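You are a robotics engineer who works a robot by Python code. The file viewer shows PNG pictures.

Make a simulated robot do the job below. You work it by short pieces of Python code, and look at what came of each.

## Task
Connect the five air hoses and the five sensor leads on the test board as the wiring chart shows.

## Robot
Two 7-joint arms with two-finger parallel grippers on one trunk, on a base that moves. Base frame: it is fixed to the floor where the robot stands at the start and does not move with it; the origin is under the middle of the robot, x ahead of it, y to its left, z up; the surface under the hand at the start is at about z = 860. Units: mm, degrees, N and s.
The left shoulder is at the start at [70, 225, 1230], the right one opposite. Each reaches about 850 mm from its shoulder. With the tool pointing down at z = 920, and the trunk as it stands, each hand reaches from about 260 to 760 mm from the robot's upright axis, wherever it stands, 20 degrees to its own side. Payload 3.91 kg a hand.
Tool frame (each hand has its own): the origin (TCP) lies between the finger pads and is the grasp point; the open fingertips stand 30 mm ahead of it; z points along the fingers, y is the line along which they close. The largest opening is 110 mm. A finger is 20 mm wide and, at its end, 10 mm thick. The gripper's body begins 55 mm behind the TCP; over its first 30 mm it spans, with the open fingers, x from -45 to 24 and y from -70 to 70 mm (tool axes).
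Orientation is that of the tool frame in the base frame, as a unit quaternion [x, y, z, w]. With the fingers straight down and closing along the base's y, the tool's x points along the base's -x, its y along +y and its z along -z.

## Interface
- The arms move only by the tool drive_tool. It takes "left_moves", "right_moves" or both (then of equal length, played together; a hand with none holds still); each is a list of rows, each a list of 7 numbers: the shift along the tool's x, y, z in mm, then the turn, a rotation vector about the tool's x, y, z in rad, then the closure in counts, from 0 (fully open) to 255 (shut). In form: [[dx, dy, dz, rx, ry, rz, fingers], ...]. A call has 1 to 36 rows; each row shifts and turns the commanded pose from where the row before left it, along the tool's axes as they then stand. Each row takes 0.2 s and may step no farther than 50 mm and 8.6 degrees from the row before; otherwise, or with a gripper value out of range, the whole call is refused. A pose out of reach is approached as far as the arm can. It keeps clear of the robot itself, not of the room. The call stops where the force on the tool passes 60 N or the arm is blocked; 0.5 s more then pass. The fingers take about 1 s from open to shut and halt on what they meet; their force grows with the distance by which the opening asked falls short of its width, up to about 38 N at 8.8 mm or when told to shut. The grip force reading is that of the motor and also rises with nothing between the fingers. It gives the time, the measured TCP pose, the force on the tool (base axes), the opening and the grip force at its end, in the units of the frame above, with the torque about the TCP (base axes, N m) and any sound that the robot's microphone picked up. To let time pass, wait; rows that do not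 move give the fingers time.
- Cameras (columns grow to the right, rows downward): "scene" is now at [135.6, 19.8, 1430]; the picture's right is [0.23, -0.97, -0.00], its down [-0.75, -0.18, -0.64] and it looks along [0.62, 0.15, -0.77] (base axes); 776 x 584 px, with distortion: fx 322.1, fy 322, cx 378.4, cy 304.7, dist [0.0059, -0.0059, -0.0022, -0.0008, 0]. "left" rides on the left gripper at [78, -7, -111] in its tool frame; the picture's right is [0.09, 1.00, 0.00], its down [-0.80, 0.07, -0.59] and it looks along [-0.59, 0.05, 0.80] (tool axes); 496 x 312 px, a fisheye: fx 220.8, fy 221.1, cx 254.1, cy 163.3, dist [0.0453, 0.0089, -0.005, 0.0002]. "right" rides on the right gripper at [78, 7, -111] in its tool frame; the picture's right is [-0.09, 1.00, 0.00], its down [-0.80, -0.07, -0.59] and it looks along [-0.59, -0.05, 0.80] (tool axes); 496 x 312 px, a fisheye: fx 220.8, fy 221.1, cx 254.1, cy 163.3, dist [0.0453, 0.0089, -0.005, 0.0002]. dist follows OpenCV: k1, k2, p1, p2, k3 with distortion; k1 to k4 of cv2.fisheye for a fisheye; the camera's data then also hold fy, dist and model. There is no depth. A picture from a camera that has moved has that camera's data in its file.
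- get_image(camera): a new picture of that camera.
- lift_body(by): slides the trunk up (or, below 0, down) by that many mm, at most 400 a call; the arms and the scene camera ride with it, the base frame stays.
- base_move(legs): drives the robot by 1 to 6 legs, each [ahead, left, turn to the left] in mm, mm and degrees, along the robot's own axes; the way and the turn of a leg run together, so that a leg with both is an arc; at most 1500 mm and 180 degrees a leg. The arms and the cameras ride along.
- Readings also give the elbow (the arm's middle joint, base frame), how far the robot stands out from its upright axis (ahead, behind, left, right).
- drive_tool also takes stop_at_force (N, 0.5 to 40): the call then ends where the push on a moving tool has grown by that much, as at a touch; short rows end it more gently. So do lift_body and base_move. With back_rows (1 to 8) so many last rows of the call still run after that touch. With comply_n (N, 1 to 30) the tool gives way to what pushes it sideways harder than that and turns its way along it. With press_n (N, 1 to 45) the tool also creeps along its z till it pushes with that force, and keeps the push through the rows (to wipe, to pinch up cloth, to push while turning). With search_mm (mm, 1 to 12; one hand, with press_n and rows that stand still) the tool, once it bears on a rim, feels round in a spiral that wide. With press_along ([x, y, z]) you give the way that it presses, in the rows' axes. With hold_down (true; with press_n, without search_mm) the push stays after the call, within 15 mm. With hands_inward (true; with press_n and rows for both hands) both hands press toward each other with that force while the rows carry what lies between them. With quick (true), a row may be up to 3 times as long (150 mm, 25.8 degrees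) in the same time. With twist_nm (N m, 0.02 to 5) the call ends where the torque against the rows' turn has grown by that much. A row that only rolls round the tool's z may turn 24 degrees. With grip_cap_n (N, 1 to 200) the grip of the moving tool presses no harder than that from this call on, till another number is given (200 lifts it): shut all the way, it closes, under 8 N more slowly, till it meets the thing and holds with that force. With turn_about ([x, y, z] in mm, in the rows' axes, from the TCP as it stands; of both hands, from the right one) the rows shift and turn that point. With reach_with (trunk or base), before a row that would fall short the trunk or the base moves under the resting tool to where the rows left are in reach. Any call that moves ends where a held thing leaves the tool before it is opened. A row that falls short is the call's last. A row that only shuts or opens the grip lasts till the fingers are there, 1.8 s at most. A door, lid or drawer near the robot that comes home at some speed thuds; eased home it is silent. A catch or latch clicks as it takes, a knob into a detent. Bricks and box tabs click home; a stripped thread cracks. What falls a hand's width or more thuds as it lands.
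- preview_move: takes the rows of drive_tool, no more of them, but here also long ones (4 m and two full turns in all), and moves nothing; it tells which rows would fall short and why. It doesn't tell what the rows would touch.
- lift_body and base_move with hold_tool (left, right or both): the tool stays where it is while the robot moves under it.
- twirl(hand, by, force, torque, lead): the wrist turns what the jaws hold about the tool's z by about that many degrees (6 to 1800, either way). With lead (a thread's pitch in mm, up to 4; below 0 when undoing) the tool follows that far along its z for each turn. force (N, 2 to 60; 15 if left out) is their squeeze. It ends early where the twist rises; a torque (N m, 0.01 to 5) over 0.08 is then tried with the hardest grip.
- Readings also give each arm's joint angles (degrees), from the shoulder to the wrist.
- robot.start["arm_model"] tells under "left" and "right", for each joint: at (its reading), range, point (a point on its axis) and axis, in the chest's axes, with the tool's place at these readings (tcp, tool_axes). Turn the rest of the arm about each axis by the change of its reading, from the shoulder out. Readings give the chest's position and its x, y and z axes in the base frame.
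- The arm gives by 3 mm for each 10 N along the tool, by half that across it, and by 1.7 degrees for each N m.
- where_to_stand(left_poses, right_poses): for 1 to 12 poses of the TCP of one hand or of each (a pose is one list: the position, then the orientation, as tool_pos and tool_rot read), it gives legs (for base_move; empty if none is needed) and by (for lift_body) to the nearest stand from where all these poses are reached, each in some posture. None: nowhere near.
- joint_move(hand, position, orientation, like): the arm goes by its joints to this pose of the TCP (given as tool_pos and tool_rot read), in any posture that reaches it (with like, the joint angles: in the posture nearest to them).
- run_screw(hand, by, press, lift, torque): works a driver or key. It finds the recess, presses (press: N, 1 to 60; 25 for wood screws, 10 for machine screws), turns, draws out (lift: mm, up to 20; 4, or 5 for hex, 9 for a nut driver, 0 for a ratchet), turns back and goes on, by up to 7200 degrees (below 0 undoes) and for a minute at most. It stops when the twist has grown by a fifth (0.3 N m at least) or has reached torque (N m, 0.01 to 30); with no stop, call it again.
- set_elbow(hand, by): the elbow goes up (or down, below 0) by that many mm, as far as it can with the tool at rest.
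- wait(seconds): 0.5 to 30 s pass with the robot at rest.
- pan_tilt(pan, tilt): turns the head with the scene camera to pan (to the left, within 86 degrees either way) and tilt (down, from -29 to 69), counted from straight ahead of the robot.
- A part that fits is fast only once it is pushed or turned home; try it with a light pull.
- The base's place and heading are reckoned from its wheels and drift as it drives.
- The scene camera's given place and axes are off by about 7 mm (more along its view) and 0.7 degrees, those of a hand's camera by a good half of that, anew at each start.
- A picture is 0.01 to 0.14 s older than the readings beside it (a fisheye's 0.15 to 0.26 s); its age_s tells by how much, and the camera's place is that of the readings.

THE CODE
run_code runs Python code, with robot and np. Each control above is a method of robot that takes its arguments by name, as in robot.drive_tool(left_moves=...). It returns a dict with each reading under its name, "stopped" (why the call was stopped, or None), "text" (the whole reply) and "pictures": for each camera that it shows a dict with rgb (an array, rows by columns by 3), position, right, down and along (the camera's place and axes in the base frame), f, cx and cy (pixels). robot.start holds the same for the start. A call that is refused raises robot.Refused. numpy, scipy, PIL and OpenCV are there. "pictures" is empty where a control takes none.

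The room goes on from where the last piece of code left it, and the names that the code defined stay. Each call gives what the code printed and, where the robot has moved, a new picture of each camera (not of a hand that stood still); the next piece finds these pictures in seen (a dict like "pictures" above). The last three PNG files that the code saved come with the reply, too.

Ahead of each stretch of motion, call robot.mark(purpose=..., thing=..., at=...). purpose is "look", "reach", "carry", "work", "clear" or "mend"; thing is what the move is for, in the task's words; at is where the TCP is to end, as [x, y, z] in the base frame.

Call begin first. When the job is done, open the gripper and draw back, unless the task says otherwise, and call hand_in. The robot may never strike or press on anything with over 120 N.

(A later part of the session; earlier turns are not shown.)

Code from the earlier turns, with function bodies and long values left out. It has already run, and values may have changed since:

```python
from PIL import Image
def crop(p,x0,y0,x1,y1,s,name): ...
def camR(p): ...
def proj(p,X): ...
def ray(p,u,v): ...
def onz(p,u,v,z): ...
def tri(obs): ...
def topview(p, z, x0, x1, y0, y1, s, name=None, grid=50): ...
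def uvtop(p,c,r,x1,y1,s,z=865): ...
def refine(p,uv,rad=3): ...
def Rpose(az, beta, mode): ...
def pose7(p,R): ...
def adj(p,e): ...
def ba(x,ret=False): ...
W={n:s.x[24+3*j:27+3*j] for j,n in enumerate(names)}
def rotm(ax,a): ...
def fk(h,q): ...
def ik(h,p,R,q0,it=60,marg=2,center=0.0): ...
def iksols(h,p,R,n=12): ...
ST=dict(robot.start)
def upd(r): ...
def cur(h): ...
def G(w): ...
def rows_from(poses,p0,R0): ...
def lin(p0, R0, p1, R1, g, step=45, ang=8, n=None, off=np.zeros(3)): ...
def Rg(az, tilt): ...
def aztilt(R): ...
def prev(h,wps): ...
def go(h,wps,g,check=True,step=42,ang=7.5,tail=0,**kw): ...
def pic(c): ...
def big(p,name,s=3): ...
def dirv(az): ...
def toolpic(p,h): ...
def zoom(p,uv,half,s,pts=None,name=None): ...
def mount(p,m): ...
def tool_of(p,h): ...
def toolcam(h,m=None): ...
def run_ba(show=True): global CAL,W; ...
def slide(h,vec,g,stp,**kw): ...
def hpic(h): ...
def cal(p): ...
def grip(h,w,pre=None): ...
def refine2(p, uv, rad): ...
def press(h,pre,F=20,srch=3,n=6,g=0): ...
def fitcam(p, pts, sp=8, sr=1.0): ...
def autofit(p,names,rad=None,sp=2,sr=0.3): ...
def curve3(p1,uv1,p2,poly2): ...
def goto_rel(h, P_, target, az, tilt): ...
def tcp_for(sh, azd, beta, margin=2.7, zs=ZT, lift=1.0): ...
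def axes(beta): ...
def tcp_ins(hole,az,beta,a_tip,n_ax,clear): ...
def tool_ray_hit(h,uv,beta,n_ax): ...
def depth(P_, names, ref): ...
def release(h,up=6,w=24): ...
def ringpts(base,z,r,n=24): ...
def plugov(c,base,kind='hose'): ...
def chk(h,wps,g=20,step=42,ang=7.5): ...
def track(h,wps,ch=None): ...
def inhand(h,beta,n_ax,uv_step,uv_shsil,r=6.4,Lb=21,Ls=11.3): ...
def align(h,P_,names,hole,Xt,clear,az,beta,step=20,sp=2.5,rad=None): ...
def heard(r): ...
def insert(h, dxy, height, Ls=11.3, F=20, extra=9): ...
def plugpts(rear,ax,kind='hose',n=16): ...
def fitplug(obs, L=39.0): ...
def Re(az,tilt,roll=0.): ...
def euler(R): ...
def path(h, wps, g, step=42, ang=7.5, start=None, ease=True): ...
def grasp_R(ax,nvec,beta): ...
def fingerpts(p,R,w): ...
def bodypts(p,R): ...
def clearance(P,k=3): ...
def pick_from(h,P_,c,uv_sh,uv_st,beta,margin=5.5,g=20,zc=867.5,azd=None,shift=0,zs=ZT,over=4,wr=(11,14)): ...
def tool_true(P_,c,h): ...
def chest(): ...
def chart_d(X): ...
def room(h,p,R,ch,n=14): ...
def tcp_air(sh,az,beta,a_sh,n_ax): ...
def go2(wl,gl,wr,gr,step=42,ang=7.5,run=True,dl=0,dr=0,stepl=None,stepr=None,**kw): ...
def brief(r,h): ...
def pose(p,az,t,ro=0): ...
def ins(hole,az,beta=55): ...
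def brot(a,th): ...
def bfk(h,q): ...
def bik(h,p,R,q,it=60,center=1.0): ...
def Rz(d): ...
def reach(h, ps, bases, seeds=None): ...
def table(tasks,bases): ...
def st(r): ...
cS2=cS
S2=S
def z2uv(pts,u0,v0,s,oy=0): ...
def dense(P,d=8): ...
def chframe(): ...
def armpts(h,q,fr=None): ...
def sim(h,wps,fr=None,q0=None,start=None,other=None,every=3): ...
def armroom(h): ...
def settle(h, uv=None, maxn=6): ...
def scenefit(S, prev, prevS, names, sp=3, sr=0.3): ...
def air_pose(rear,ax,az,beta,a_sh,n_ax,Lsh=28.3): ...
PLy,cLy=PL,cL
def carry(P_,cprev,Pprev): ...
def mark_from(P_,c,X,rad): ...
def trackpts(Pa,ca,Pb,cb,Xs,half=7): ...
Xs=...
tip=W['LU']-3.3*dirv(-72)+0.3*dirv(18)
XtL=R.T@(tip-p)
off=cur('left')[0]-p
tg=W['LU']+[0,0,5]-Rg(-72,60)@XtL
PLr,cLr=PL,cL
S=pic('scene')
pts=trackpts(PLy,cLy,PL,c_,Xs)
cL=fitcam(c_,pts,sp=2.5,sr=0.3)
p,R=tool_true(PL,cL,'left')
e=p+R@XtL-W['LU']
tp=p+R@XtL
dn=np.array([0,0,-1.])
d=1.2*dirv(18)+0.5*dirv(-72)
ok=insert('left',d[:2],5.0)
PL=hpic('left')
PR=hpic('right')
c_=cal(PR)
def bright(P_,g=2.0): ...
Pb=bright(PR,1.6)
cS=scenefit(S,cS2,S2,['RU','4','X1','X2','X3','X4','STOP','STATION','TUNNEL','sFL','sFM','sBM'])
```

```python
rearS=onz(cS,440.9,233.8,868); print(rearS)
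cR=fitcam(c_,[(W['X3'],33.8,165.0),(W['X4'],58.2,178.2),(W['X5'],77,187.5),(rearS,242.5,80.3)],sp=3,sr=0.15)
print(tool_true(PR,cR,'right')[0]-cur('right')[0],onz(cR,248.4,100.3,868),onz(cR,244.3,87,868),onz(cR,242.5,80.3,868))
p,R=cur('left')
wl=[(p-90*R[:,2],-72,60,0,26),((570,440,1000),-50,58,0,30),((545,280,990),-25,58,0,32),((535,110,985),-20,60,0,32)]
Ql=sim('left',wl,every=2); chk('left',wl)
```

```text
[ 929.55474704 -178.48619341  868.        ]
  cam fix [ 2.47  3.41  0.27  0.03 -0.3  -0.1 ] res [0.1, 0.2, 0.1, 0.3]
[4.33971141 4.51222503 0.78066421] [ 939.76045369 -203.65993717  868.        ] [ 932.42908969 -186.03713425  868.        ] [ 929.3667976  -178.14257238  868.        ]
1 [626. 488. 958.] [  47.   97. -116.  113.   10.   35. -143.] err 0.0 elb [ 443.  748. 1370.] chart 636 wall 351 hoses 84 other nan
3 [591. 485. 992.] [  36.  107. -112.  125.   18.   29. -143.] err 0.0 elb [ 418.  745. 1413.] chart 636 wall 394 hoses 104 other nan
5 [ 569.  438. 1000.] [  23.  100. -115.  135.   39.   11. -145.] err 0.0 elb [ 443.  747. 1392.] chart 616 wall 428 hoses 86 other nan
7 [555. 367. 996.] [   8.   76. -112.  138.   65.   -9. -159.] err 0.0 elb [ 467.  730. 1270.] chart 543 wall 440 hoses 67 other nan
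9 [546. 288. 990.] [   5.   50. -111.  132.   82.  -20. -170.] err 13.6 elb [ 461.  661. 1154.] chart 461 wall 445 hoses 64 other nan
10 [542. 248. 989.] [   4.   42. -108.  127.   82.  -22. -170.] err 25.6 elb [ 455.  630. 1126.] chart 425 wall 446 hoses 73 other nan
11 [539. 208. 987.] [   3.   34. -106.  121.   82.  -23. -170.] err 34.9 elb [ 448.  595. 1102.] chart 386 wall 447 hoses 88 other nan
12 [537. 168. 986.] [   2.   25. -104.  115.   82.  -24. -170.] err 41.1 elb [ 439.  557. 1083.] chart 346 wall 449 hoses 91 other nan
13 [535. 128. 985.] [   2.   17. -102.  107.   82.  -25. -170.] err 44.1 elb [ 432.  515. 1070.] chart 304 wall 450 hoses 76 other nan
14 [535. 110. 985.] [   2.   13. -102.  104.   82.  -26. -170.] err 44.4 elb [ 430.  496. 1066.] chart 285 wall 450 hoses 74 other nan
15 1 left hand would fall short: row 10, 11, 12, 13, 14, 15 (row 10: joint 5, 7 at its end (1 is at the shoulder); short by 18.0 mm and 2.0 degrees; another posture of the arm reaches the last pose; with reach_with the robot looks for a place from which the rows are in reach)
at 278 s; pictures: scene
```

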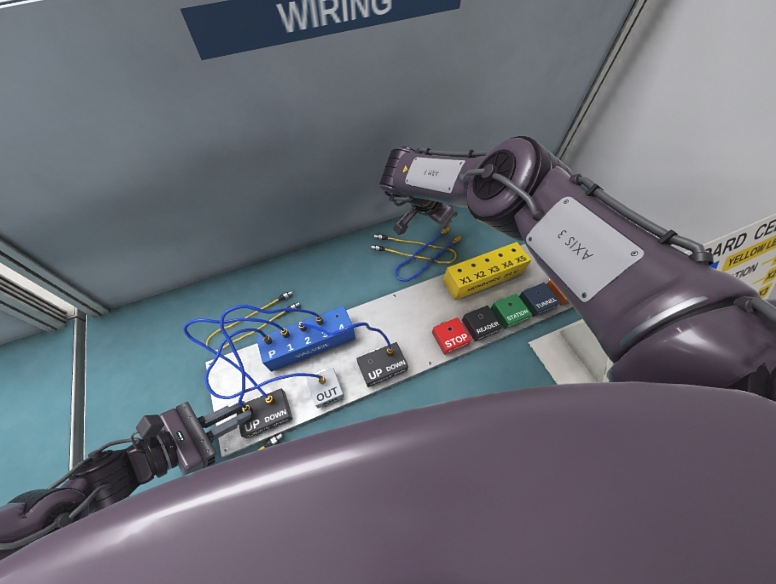

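```python
Lp={'RU0':(ins('RU',0),0,55),'RU-20':(ins('RU',-20),-20,55),'RU-35':(ins('RU',-35),-35,55),'take-20':((590,50,970),-20,55),'take-45':((595,60,970),-45,55)}
Rp={'4/90':(ins('4',90),90,55),'4/70':(ins('4',70),70,55),'top90':((690,-10,1270),90,55),'top70':((680,-30,1270),70,55)}
tasks=[('left',k,v) for k,v in Lp.items()]+[('right',k,v) for k,v in Rp.items()]
bases=[(305,239,-9,1366),(250,239,-9,1366),(200,239,-9,1366),(160,239,-9,1366),(200,239,0,1366),(200,180,0,1366)]
o=table(tasks,bases)
for k,oo in zip(tasks,o): print(k[1],np.round(oo[4][0]),np.round(oo[3][0]),'|',np.round(oo[4][2]),np.round(oo[3][2]))
```

```text
L:RU0    L:RU-20    L:RU-35  L:take-20  L:take-45     R:4/90     R:4/70    R:top90    R:top70
(305, 239, -9, 1366)        10/311     22/352     20/378     19/245     17/288     37/56      45/15      25/170     20/158 
(250, 239, -9, 1366)        18/311     17/352     34/378     23/245     28/288     36/64      45/26      28/179     30/161 
(200, 239, -9, 1366)        24/311     21/352     38/378     27/245     37/288     34/86      45/47      33/187     36/166 
(160, 239, -9, 1366)        32/311     32/352     42/378     30/245     42/288     30/116     44/70      33/190     38/169 
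(200, 239, 0, 1366)         27/311     27/352     39/378     19/245     36/288     37/74      47/39      22/176     29/160 
(200, 180, 0, 1366)         31/311     33/352     37/378     26/245     37/288     39/53      48/16      31/175     28/160 
RU0 [  49.    8. -115.  102.  -20. -105.  -40.] [ 638.  440. 1163.] | [  57.   13. -113.   97.   -9.  -91.  -53.] [ 559.  462. 1197.]
RU-20 [  61.    6. -123.  108.  -56.  -93.   -8.] [ 672.  424. 1212.] | [  59.   20. -126.  102.   43.  -70. -105.] [ 560.  502. 1207.]
RU-35 [  33.   29. -115.  111.   64.  -49. -150.] [ 574.  556. 1132.] | [  45.   34. -109.  106.   33.  -48. -123.] [ 512.  574. 1179.]
take-20 [  54.   -3. -115.  101.  -25.  -96.  -47.] [ 643.  378. 1183.] | [  61.    4. -113.   97.  -10.  -82.  -63.] [ 568.  412. 1215.]
take-45 [-36.  -6. -48. 111.  22. -27. 147.] [ 247.  433. 1115.] | [  53.   21. -110.  104.   19.  -54. -113.] [ 548.  504. 1189.]
4/90 [  71.   37. -109.   85.  -23.   30. -135.] [ 551. -195. 1279.] | [  74.   20. -113.   56.  -20.   47. -131.] [ 499. -120. 1279.]
4/70 [  62.   46. -101.   99.  -15.    9. -127.] [ 505. -223. 1256.] | [  67.   32. -102.   75.  -17.   21. -123.] [ 458. -171. 1259.]
top90 [ 112.   76. -101.  112.  -59.   55. -131.] [ 385. -290. 1395.] | [ 115.   56. -112.   89.  -51.   61. -132.] [ 369. -256. 1435.]
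top70 [ 107.   91.  -93.  124.  -53.   42. -114.] [ 311. -293. 1368.] | [ 107.   71.  -98.  104.  -48.   42. -115.] [ 305. -286. 1395.]
at 278 s; pictures: none, as the robot has not moved
```

```python
robot.mark(purpose='clear',thing='air hose in LEFT UP',at=[600,500,990])
r=release('left',up=1,w=26)
p,R=cur('left')
r=go('left',[(p-70*R[:,2],-72,60,0,26),((596,490,992),-62,58,0,30)],26)
PR2=hpic('right'); print(np.abs(PR2['rgb'].astype(int)-PR['rgb']).mean(),cur('right')[0],tool_of(PR2,'right')[0],tool_of(PR,'right')[0])
cR2=carry(PR2,cR,PR)
Xs_=[W['X3'],W['X4'],W['X5'],onz(cR,244.3,87,868),onz(cR,248.4,100.3,868),onz(cR,192,93,868),onz(cR,76,104,877),onz(cR,150,72,863)]
cR2=fitcam(cR2,trackpts(PR,cR,PR2,cR2,Xs_),sp=2,sr=0.2)
robot.mark(purpose='reach',thing='last air hose',at=[929,-175,892])
r=pick_from('right',PR2,cR2,tuple(proj(cR2,Xs_[4])),tuple(proj(cR2,Xs_[3])),55,margin=6,g=21,azd=-70,zc=868,over=6)
upd(robot.wait(seconds=0.5)) if False else None
PR=hpic('right'); zoom(bright(PR,1.6),(254,142),24,16,None,'z.png');
```

```text
t=279.2 left p=[637.6 433.3 931.2] az=-71.5 tilt=59.6 roll=-0.6 F=[0.4, 0.5, -0.2] w=26.4 gf=0.1 q=[61.8, 86.1, -132.5, 111.9, 15.4, 25.8, -140.5] elbow=[483.5, 740.6, 1338.0] stop=None
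t=280.7 left p=[594.6 488.8 991.6] az=-62.0 tilt=58.1 roll=0.4 F=[-0.3, -0.5, -0.5] w=30.4 gf=0.1 q=[50.3, 109.1, -123.1, 125.0, 12.9, 27.7, -144.2] elbow=[389.5, 742.8, 1411.3] stop=None
2.5018653501516406 [ 925.8 -166.8  938.1] [ 927.62888902 -165.67860647  938.52426192] [ 927.66632826 -165.56375282  938.81181051]
  cam fix [-0.59 -0.44  1.24 -0.03 -0.11  0.03] res [0.1, 0.2, 0.4, 0.1, 0.3, 0.3, 0.0, 0.3]
shoulder [ 939.8 -203.6  868. ] dir -67.4 len 19.1
aim [ 925.5 -179.   889.6]
t=282.6 right p=[ 927.3 -178.5  901.9] az=109.6 tilt=-35.2 roll=-0.2 F=[-0.1, 0.2, -0.5] w=21.4 gf=0.0 q=[71.1, -0.8, -146.9, 16.1, -53.7, 7.8, -167.4] elbow=[615.8, -26.9, 1253.6] stop=None
t=283.7 right p=[ 925.4 -178.3  897.2] az=109.9 tilt=-35.0 roll=-0.4 F=[0.2, -0.1, -0.1] w=21.4 gf=0.0 q=[67.0, -2.6, -142.2, 7.7, -54.1, 6.5, -173.9] elbow=[611.2, -12.6, 1235.5] stop=None
   > right hand out of reach, approached as far as the arm can: row 3 (row 3: joint 3, 7 at its end (1 is at the shoulder); short by 3.0 mm and 0.0 degrees)
touch at 7.6 NO TOUCH
t=284.8 right p=[ 925.2 -178.7  896.2] az=110.0 tilt=-34.9 roll=-0.3 F=[-0.3, -0.7, -1.1] w=12.3 gf=38.6 q=[67.1, -2.4, -142.3, 8.0, -54.1, 6.4, -173.7] elbow=[609.8, -14.1, 1233.3] stop=None
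at 285 s; pictures: scene, right, left, z.png
```

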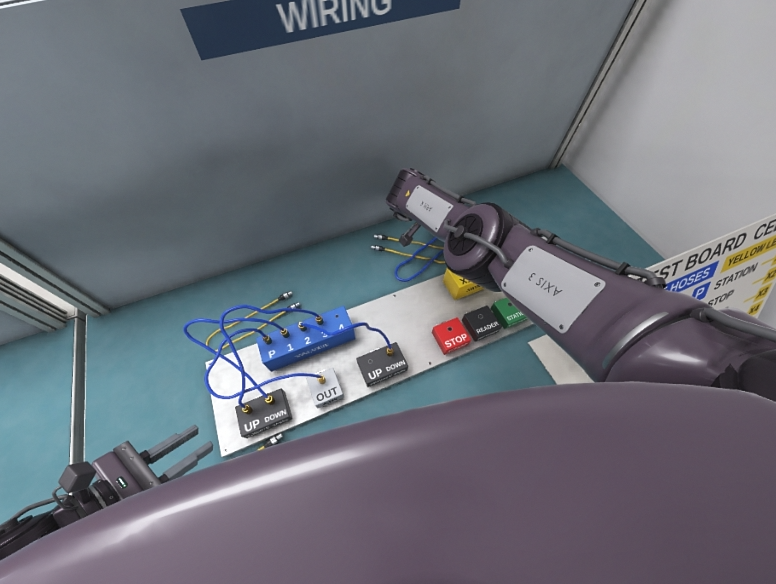

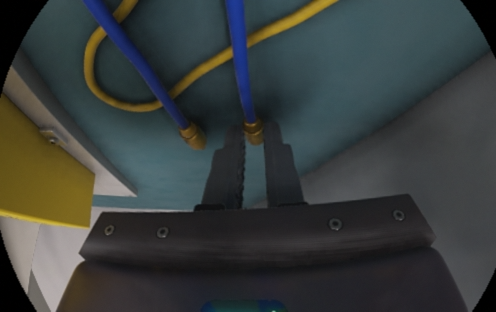

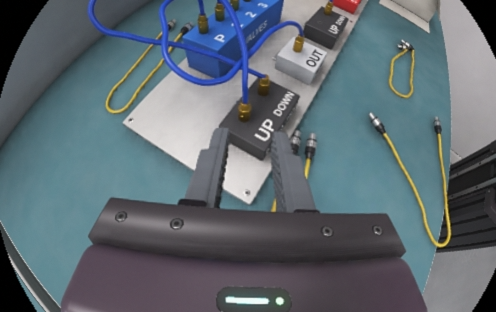

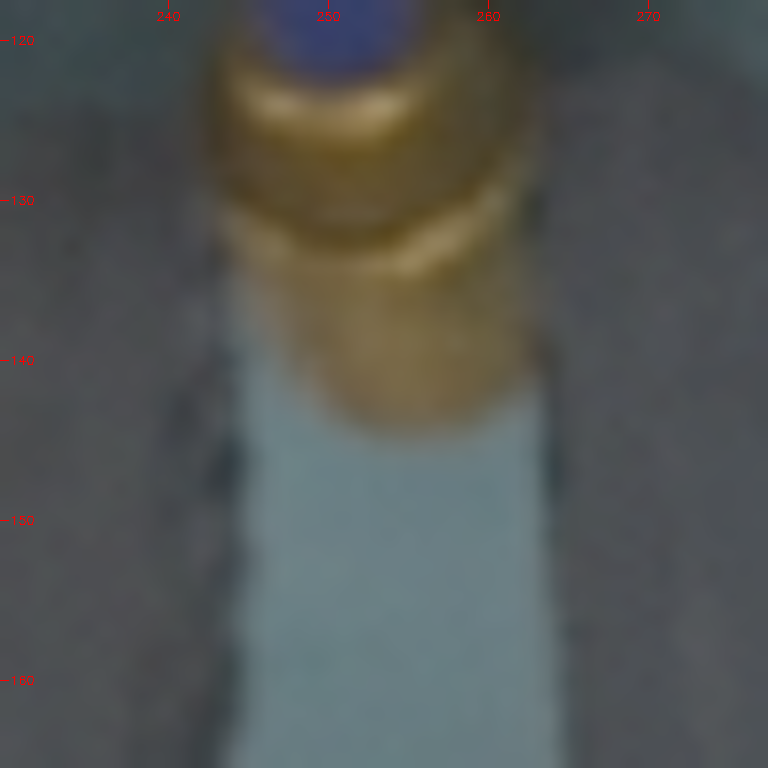

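```python
robot.mark(purpose='mend',thing='last air hose',at=[926,-178,890])
r=grip('right',21)
r=upd(robot.lift_body(by=-35,hold_tool='right')); st(r); brief(r,'right')
PR=hpic('right'); zoom(bright(PR,1.6),(254,132),24,16,None,'z.png');
```

```text
t=285.6 right p=[ 925.8 -179.4  895.8] az=110.1 tilt=-35.0 roll=-0.2 F=[-0.2, 0.6, -0.6] w=21.2 gf=0.1 q=[67.2, -2.5, -142.8, 8.1, -54.2, 6.7, -173.4] elbow=[609.8, -14.1, 1233.3] stop=None
['clock: 287.1', 'trunk travel left (down, up): [-827.0, 113.0]', 'robot x, y, heading: [305.1, 238.8, -9.3]', 'stands out: [720.0, 265.0, 584.0, 343.0]', 'chest position: [310.3, 238.5, 1332.3]', 'head pan, tilt: [-14.0, 60.0]'] None
t=287.1 right p=[ 924.2 -177.7  898.7] az=110.0 tilt=-34.9 roll=-0.1 F=[0.2, -0.8, 0.2] w=21.2 gf=0.1 q=[79.6, 6.7, -136.6, 32.4, -57.3, -3.1, -169.3] elbow=[623.5, -65.4, 1265.6] stop=None
at 287 s; pictures: scene, right, left, z.png
```

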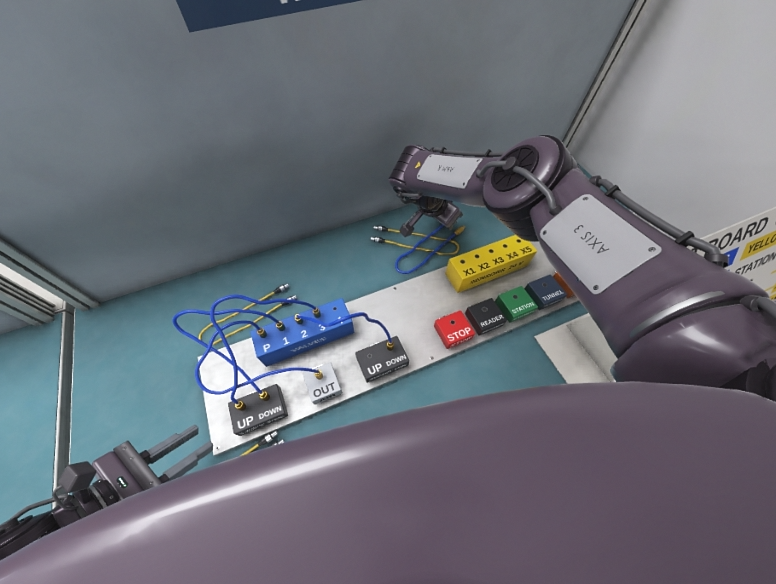

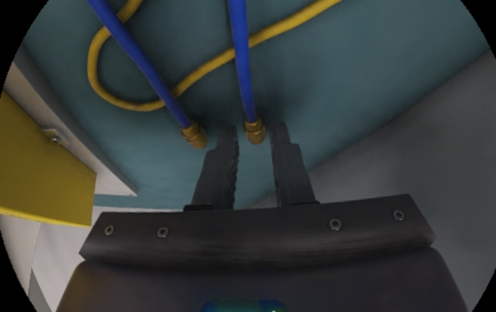

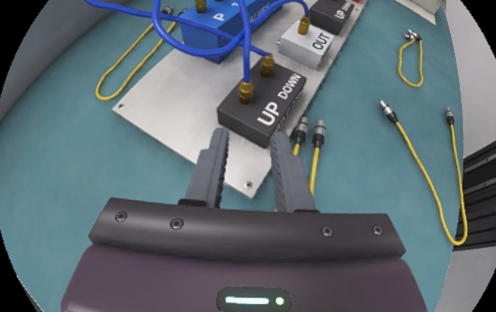

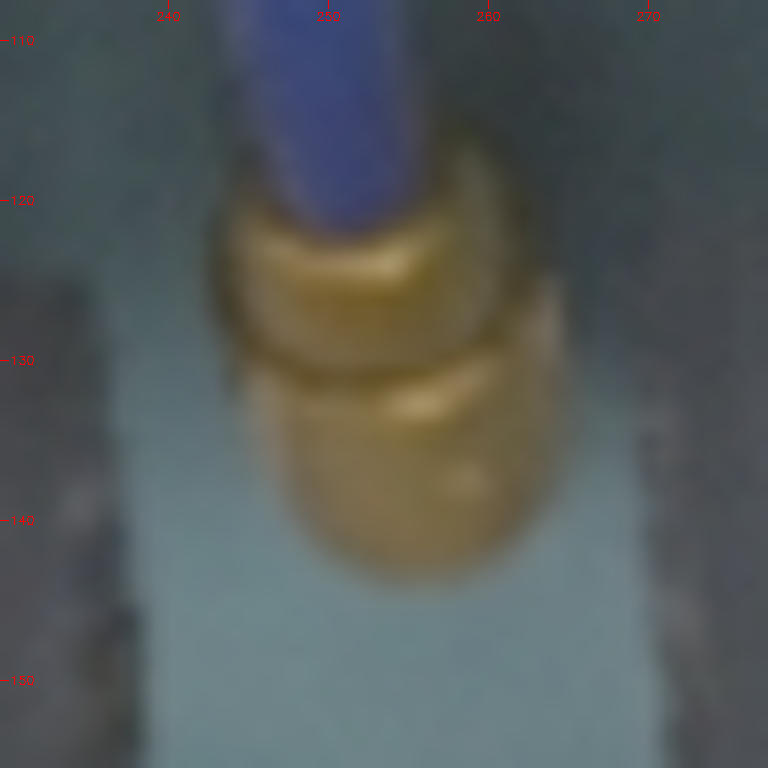

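```python
for n_ in(-29,-31,-33): print(n_,tool_ray_hit('right',(252.8,123.6),55,n_)[1:])
r=slide('right',[0,0,-14],21,1.3,stop_at_force=2.5)
PR=hpic('right'); zoom(bright(PR,1.6),(254,142),24,16,None,'z.png');
```

```text
-29 (np.float64(8.2), np.float64(0.4))
-31 (np.float64(11.9), np.float64(0.2))
-33 (np.float64(15.5), np.float64(-0.0))
t=289.2 right p=[ 921.1 -178.   890. ] az=110.1 tilt=-35.0 roll=-0.2 F=[0.7, 0.3, -0.1] w=21.2 gf=0.1 q=[78.2, 5.9, -136.9, 30.5, -56.7, -2.6, -169.6] elbow=[622.1, -59.4, 1257.9] stop=stopped in row 8 (right hand): the force on the tool changed by as much as was asked; the commanded pose now lies on the row's line, as far along as the tool got
   > stopped in row 8 (right hand): the force on the tool changed by as much as was asked; the commanded pose now lies on the row's line, as far along as the tool got
at 289 s; pictures: scene, right, z.png
```

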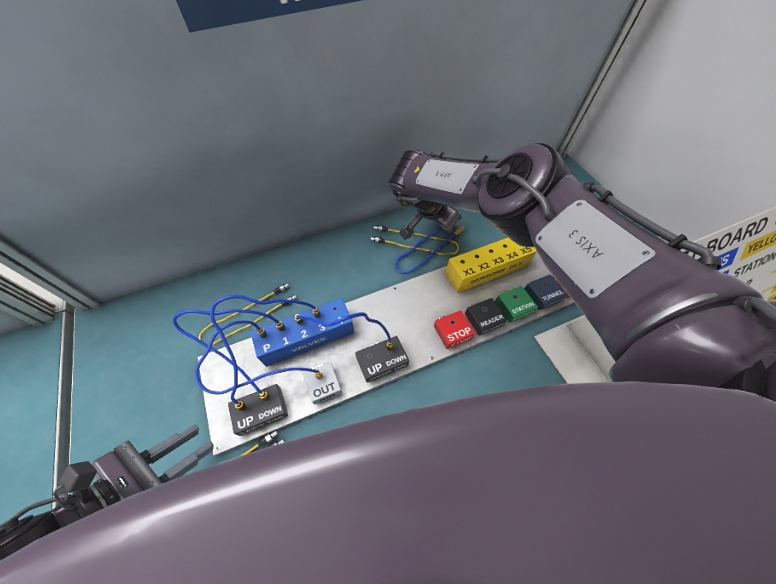

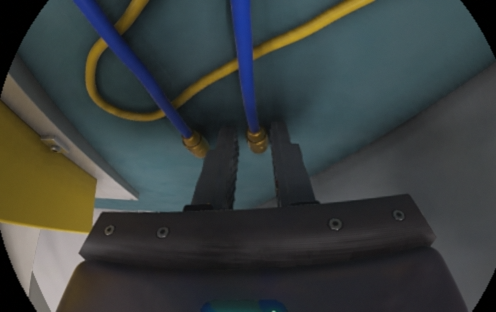

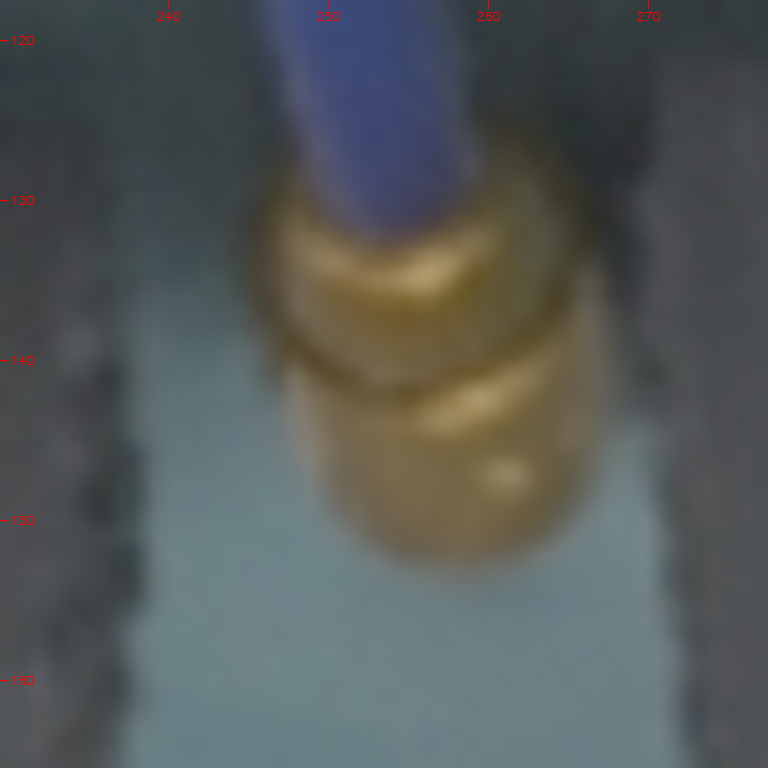

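```python
X,a_,y_=tool_ray_hit('right',(255.8,134.0),55,-23.3); print(a_,y_)
p,R=cur('right'); pre=(a_-9.8)*dirv(-70)+0.7*y_*R[:,1]+[0,0,0.6]; print(pre)
r=grip('right',0,pre=pre)
wr=[((918,-165,960),108,-35),((905,-140,1100),104,-22),((880,-100,1215),98,10),((800,-30,1250),90,50)]
Qr=sim('right',wr); chk('right',wr,step=36)
```

```text
12.1 1.7
[ 1.9034866 -1.7504884  0.6027135]
t=290.8 right p=[ 926.1 -179.4  890.4] az=110.1 tilt=-35.1 roll=-0.1 F=[0.6, -0.8, 1.7] w=12.3 gf=38.4 q=[76.9, 4.5, -137.5, 26.7, -56.7, -1.1, -170.8] elbow=[623.4, -54.5, 1250.6] stop=None
2 [ 915. -159.  994.] [  94.   13. -131.   52.  -69.   -5. -164.] err 0.0 elb [ 626.  -94. 1339.] chart 162 wall 49 hoses 244 other nan
5 [ 903. -136. 1117.] [ 112.   16. -134.   58.  -75.   19. -164.] err 0.0 elb [ 605. -107. 1426.] chart 205 wall 56 hoses 286 other nan
8 [ 887. -110. 1201.] [ 123.   15. -145.   56.  -70.   54. -164.] err 0.0 elb [ 582. -100. 1477.] chart 232 wall 69 hoses 348 other nan
11 [ 858.  -77. 1234.] [ 128.   25. -142.   64.  -62.   68. -154.] err 0.0 elb [ 548. -146. 1489.] chart 229 wall 97 hoses 317 other nan
14 [ 809.  -37. 1250.] [ 124.   48. -121.   82.  -58.   64. -140.] err 0.0 elb [ 489. -234. 1438.] chart 195 wall 153 hoses 268 other nan
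15 [ 800.  -30. 1250.] [ 121.   52. -117.   85.  -57.   63. -137.] err 0.0 elb [ 479. -246. 1424.] chart 187 wall 163 hoses 260 other nan
17 1 every row is in reach
at 291 s; pictures: scene, right
```

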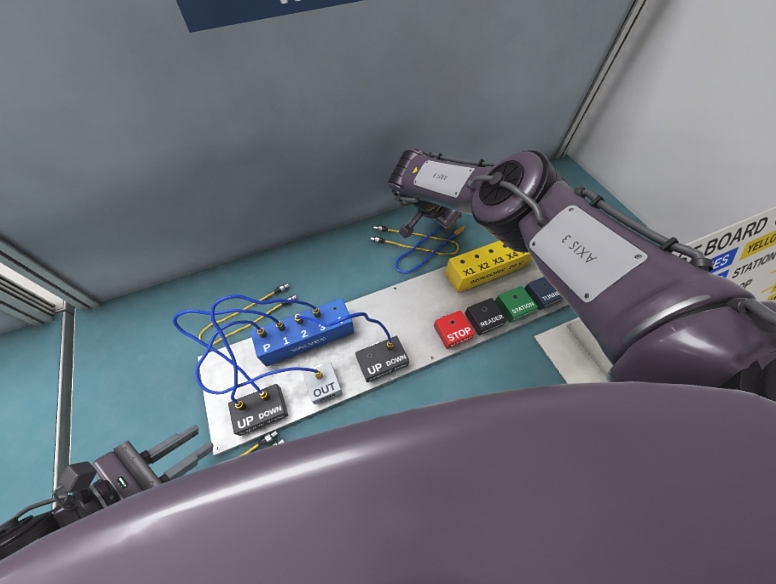

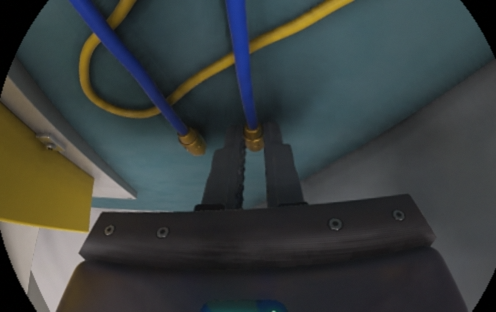

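```python
wr=[((918,-176,970),108,-35),((905,-180,1150),105,-30),((895,-170,1275),102,-18),((850,-90,1310),96,20),((795,-28,1285),90,52)]
Qr=sim('right',wr)
robot.mark(purpose='carry',thing='last air hose',at=[690,-10,1285])
r=go('right',wr,0,step=36)
if r is not None:
    r=upd(robot.base_move(legs=[[-105,0,0]])); st(r); brief(r,'left'); brief(r,'right')
    S=pic('scene'); PL=hpic('left'); PR=hpic('right'); big(S,'s.png',2); big(PL,'l.png',2); big(PR,'r.png',2)
```

```text
2 [ 916. -176.  996.] [  95.   14. -132.   51.  -68.   -5. -165.] err 0.0 elb [ 624. -101. 1340.] chart 159 wall 48 hoses 253 other nan
5 [ 907. -180. 1120.] [ 111.   18. -134.   60.  -76.    6. -166.] err 0.0 elb [ 602. -115. 1422.] chart 201 wall 55 hoses 295 other nan
8 [ 899. -175. 1244.] [ 127.   13. -145.   58.  -77.   30. -170.] err 5.8 elb [ 576.  -90. 1494.] chart 241 wall 65 hoses 353 other nan
9 [ 894. -169. 1277.] [ 131.   14. -145.   58.  -78.   36. -170.] err 16.2 elb [ 562.  -94. 1510.] chart 246 wall 75 hoses 356 other nan
10 [ 887. -156. 1290.] [ 133.   15. -145.   57.  -79.   44. -170.] err 19.6 elb [ 555.  -98. 1516.] chart 248 wall 83 hoses 356 other nan
11 [ 878. -140. 1299.] [ 134.   16. -145.   57.  -79.   51. -170.] err 20.1 elb [ 550. -101. 1519.] chart 249 wall 91 hoses 356 other nan
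12 [ 870. -124. 1305.] [ 134.   17. -145.   57.  -79.   59. -170.] err 18.3 elb [ 546. -105. 1521.] chart 249 wall 98 hoses 356 other nan
13 [ 860. -107. 1309.] [ 135.   18. -145.   56.  -80.   66. -170.] err 14.5 elb [ 544. -110. 1520.] chart 248 wall 104 hoses 356 other nan
14 [ 851.  -91. 1310.] [ 134.   19. -145.   56.  -80.   73. -170.] err 8.7 elb [ 544. -115. 1518.] chart 246 wall 111 hoses 354 other nan
17 [ 815.  -48. 1299.] [ 133.   39. -130.   74.  -63.   72. -145.] err 0.0 elb [ 497. -201. 1485.] chart 224 wall 144 hoses 305 other nan
19 [ 795.  -28. 1285.] [ 124.   53. -116.   85.  -58.   66. -135.] err 0.0 elb [ 472. -246. 1433.] chart 194 wall 168 hoses 275 other nan
NOT RUN: right hand would fall short: row 11, 12 (row 11: joint 3, 7 at its end (1 is at the shoulder); short by 6.0 mm and 1.0 degrees; another posture of the arm reaches the last pose; with reach_with the robot looks for a place from which the rows are in reach)
at 291 s; pictures: scene
```

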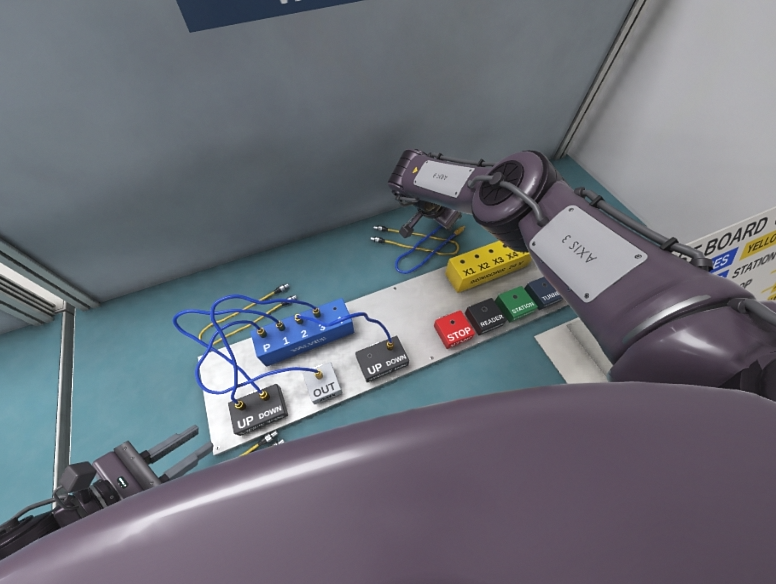

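```python
wr=[((918,-176,970),105,-35),((905,-180,1150),92,-30),((895,-170,1275),82,-15),((850,-90,1310),82,20),((795,-28,1285),88,52)]
Qr=sim('right',wr)
r=go('right',wr,0,step=36)
if r is not None:
    r=upd(robot.base_move(legs=[[-105,0,0]])); st(r); brief(r,'left'); brief(r,'right')
    S=pic('scene'); PL=hpic('left'); PR=hpic('right'); big(S,'s.png',2); big(PL,'l.png',2); big(PR,'r.png',2)
```

```text
2 [ 916. -176.  993.] [  93.   12. -132.   46.  -70.   -4. -164.] err 0.0 elb [ 628.  -89. 1330.] chart 159 wall 47 hoses 258 other nan
5 [ 908. -180. 1115.] [ 107.   12. -135.   49.  -81.   10. -161.] err 0.0 elb [ 620.  -87. 1403.] chart 200 wall 55 hoses 306 other nan
7 [ 902. -179. 1196.] [ 117.    9. -145.   48.  -82.   28. -160.] err 6.0 elb [ 606.  -72. 1452.] chart 228 wall 62 hoses 336 other nan
8 [ 900. -176. 1237.] [ 123.   11. -145.   50.  -82.   33. -159.] err 17.0 elb [ 590.  -80. 1477.] chart 237 wall 68 hoses 347 other nan
9 [ 896. -171. 1273.] [ 127.   13. -145.   51.  -82.   39. -158.] err 24.5 elb [ 575.  -88. 1496.] chart 242 wall 75 hoses 353 other nan
10 [ 889. -160. 1287.] [ 130.   14. -145.   51.  -82.   46. -159.] err 22.4 elb [ 566.  -94. 1504.] chart 244 wall 82 hoses 355 other nan
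11 [ 880. -144. 1297.] [ 131.   15. -145.   52.  -82.   53. -159.] err 17.7 elb [ 559.  -99. 1510.] chart 246 wall 89 hoses 356 other nan
12 [ 870. -125. 1304.] [ 133.   16. -145.   53.  -82.   60. -159.] err 11.0 elb [ 554. -103. 1515.] chart 247 wall 97 hoses 356 other nan
13 [ 860. -106. 1308.] [ 133.   17. -145.   53.  -82.   67. -159.] err 2.5 elb [ 550. -107. 1516.] chart 247 wall 103 hoses 356 other nan
14 [ 849.  -89. 1310.] [ 137.   23. -143.   62.  -72.   69. -148.] err 0.0 elb [ 526. -134. 1523.] chart 246 wall 114 hoses 356 other nan
17 [ 814.  -47. 1299.] [ 131.   46. -123.   79.  -63.   64. -136.] err 0.0 elb [ 482. -223. 1468.] chart 215 wall 151 hoses 305 other nan
19 [ 795.  -28. 1285.] [ 124.   54. -114.   86.  -57.   64. -133.] err 0.0 elb [ 467. -251. 1428.] chart 192 wall 169 hoses 275 other nan
NOT RUN: right hand would fall short: row 10, 11 (row 10: joint 3, 5 at its end (1 is at the shoulder); short by 25.0 mm and 3.0 degrees; another posture of the arm reaches the last pose; with reach_with the robot looks for a place from which the rows are in reach)
at 291 s; pictures: scene
```

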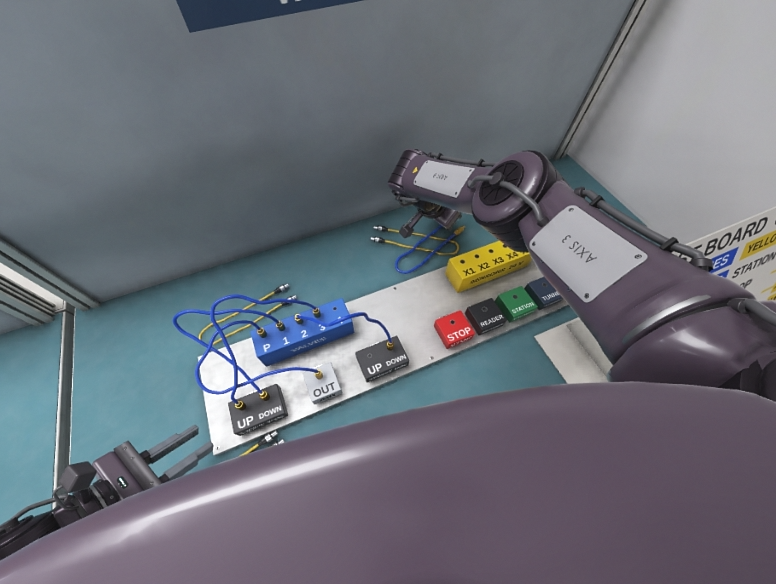

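```python
wr=[((920,-176,970),106,-35,-4),((912,-180,1150),100,-30,-18),((900,-170,1275),96,-15,-25),((852,-90,1310),92,20,-15),((795,-28,1285),88,52,0)]
Qr=sim('right',wr)
r=go('right',wr,0,step=36)
if r is not None:
    r=upd(robot.base_move(legs=[[-105,0,0]])); st(r); brief(r,'left'); brief(r,'right')
    S=pic('scene'); PL=hpic('left'); PR=hpic('right'); big(S,'s.png',2); big(PL,'l.png',2); big(PR,'r.png',2)
```

```text
2 [ 919. -176.  996.] [  96.   18. -131.   58.  -64.  -10. -163.] err 0.0 elb [ 616. -120. 1346.] chart 153 wall 52 hoses 252 other nan
5 [ 914. -180. 1121.] [ 113.   31. -127.   76.  -67.  -10. -161.] err 0.0 elb [ 567. -173. 1422.] chart 185 wall 67 hoses 286 other nan
8 [ 905. -175. 1246.] [ 128.   37. -125.   79.  -70.    4. -162.] err 0.0 elb [ 517. -193. 1474.] chart 217 wall 84 hoses 351 other nan
11 [ 881. -139. 1299.] [ 135.   38. -125.   75.  -72.   27. -156.] err 0.0 elb [ 497. -192. 1495.] chart 230 wall 104 hoses 356 other nan
14 [ 850.  -87. 1310.] [ 136.   40. -125.   76.  -70.   47. -147.] err 0.0 elb [ 488. -200. 1494.] chart 229 wall 127 hoses 356 other nan
17 [ 814.  -46. 1299.] [ 130.   49. -119.   82.  -63.   60. -137.] err 0.0 elb [ 475. -233. 1456.] chart 208 wall 155 hoses 305 other nan
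19 [ 795.  -28. 1285.] [ 123.   54. -114.   86.  -58.   64. -133.] err 0.0 elb [ 467. -251. 1426.] chart 191 wall 169 hoses 275 other nan
t=296.3 right p=[ 794.2  -29.8 1285.2] az=88.2 tilt=52.0 roll=-0.6 F=[0.9, -0.1, -0.4] w=12.3 gf=37.8 q=[118.3, 54.6, -106.6, 85.0, -64.3, 61.1, -137.1] elbow=[469.0, -256.5, 1417.0] stop=None
['clock: 298.1', 'trunk travel left (down, up): [-828.0, 112.0]', 'robot x, y, heading: [202.2, 253.9, -9.0]', 'stands out: [598.0, 265.0, 583.0, 530.0]', 'chest position: [204.5, 253.2, 1332.8]', 'head pan, tilt: [-14.0, 60.0]'] None
t=298.1 left p=[490.  504.2 956.9] az=-62.4 tilt=58.2 roll=0.5 F=[0.5, 0.2, 0.4] w=30.4 gf=0.0 q=[51.0, 108.6, -123.7, 124.6, 12.9, 27.7, -144.1] elbow=[284.9, 763.1, 1370.6] stop=None
t=298.1 right p=[ 691.4  -14.  1285.1] az=88.1 tilt=52.4 roll=-0.3 F=[0.2, -0.7, 0.2] w=12.3 gf=38.1 q=[118.0, 54.6, -106.5, 84.7, -64.1, 61.4, -137.1] elbow=[367.8, -235.9, 1415.0] stop=None
at 298 s; pictures: scene, right, left, s.png, l.png, r.png
```

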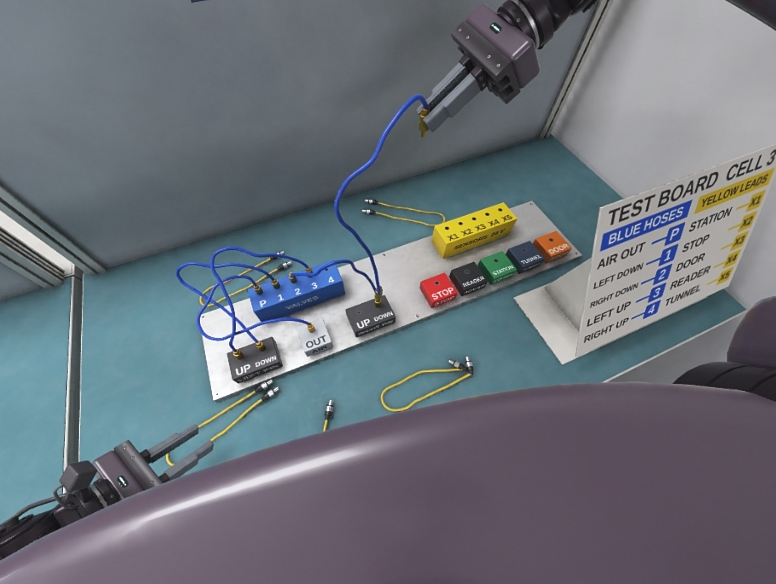

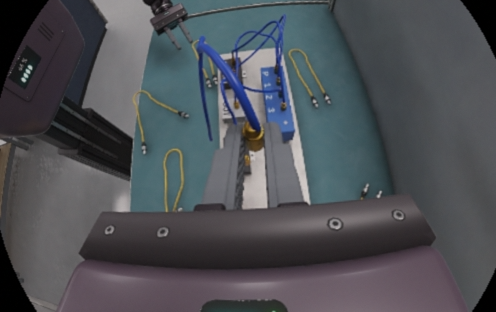

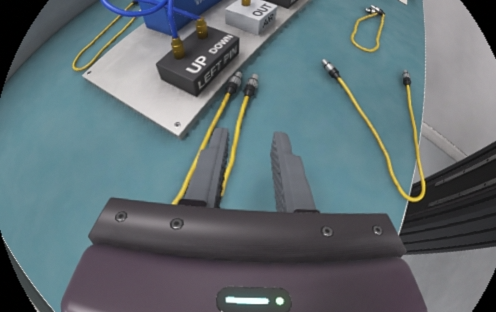

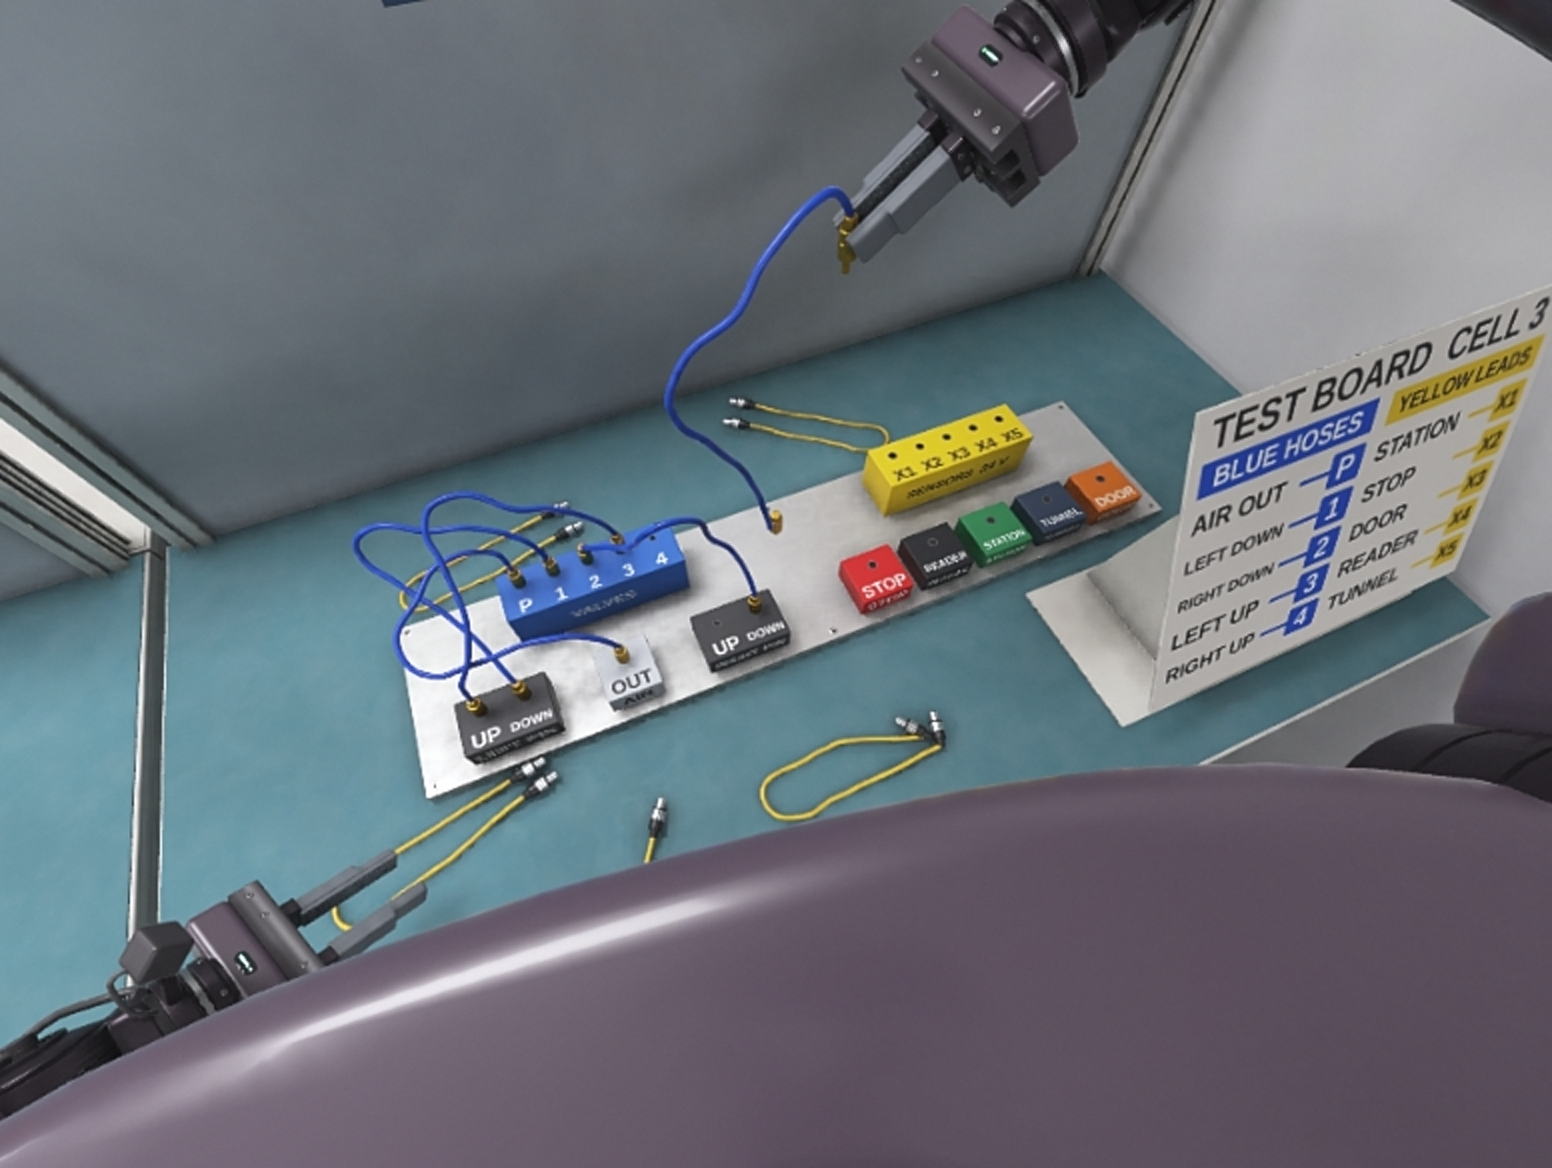

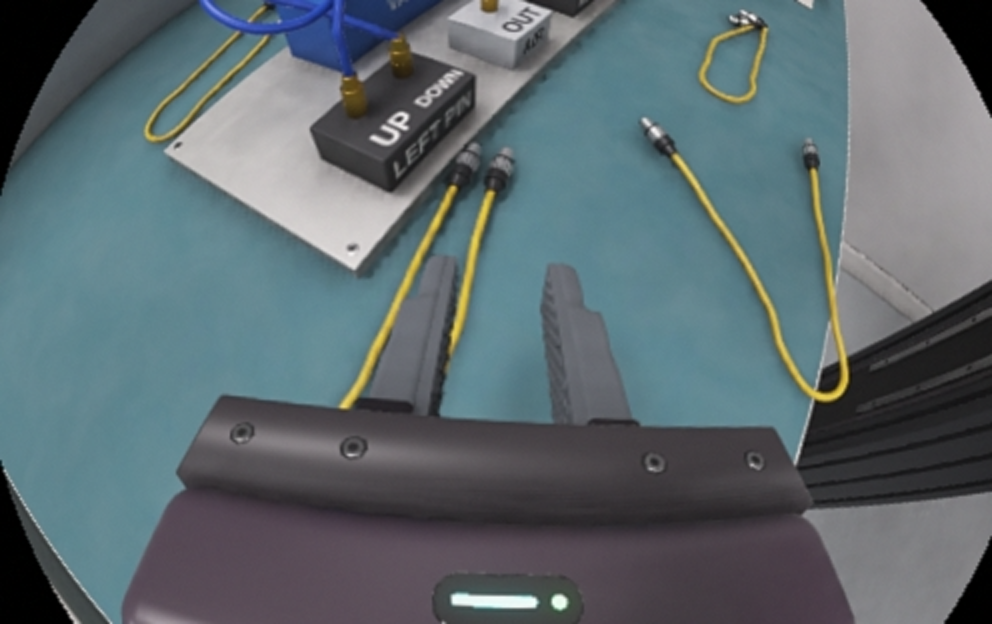

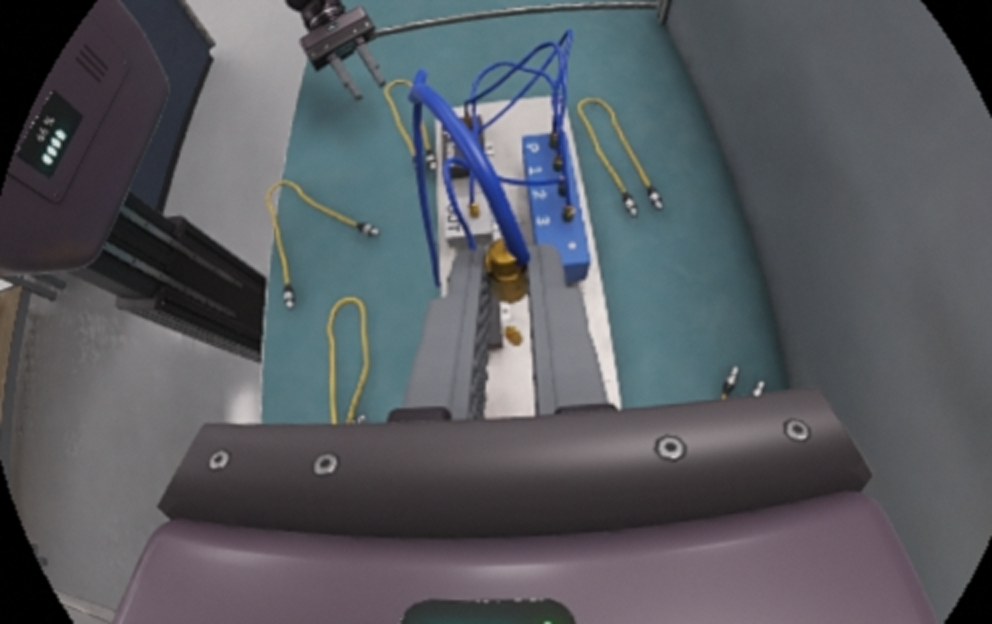

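```python
wl=[((535,340,985),-45,58,0,32),((540,115,985),-28,60,0,32)]
Ql=sim('left',wl,every=2,other=armpts('right',np.array(ST['right_joint angles'])))
robot.mark(purpose='reach',thing='last air hose, free plug',at=[540,115,985])
r=go('left',wl,32)
if r is not None:
    PL=settle('left',maxn=8); S=pic('scene'); PR=hpic('right'); big(PL,'l.png',2); big(S,'s.png',2)
```

```text
1 [511. 448. 971.] [  40.  103. -115.  133.   22.   12. -140.] err 0.0 elb [ 321.  762. 1361.] chart 624 wall 482 hoses 129 other 334.0
3 [532. 372. 984.] [  34.   89. -108.  139.   31.  -11. -140.] err 0.0 elb [ 366.  758. 1307.] chart 550 wall 466 hoses 94 other 334.0
5 [537. 292. 985.] [  28.   67. -105.  138.   46.  -32. -150.] err 0.0 elb [ 412.  718. 1207.] chart 472 wall 459 hoses 79 other 334.0
7 [539. 213. 985.] [  26.   40. -104.  129.   67.  -45. -167.] err 0.0 elb [ 438.  624. 1111.] chart 388 wall 455 hoses 99 other 307.0
9 [540. 133. 985.] [  34.   18. -110.  114.   82.  -56. -170.] err 7.4 elb [ 476.  514. 1085.] chart 305 wall 451 hoses 79 other 254.0
10 [540. 115. 985.] [  33.   15. -109.  111.   82.  -56. -170.] err 9.7 elb [ 473.  496. 1079.] chart 287 wall 450 hoses 77 other 245.0
NOT RUN: left hand would fall short: row 10 (row 10: joint 5, 7 at its end (1 is at the shoulder); short by 10.0 mm and 1.0 degrees; another posture of the arm reaches the last pose; with reach_with the robot looks for a place from which the rows are in reach)
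at 298 s; pictures: scene
```

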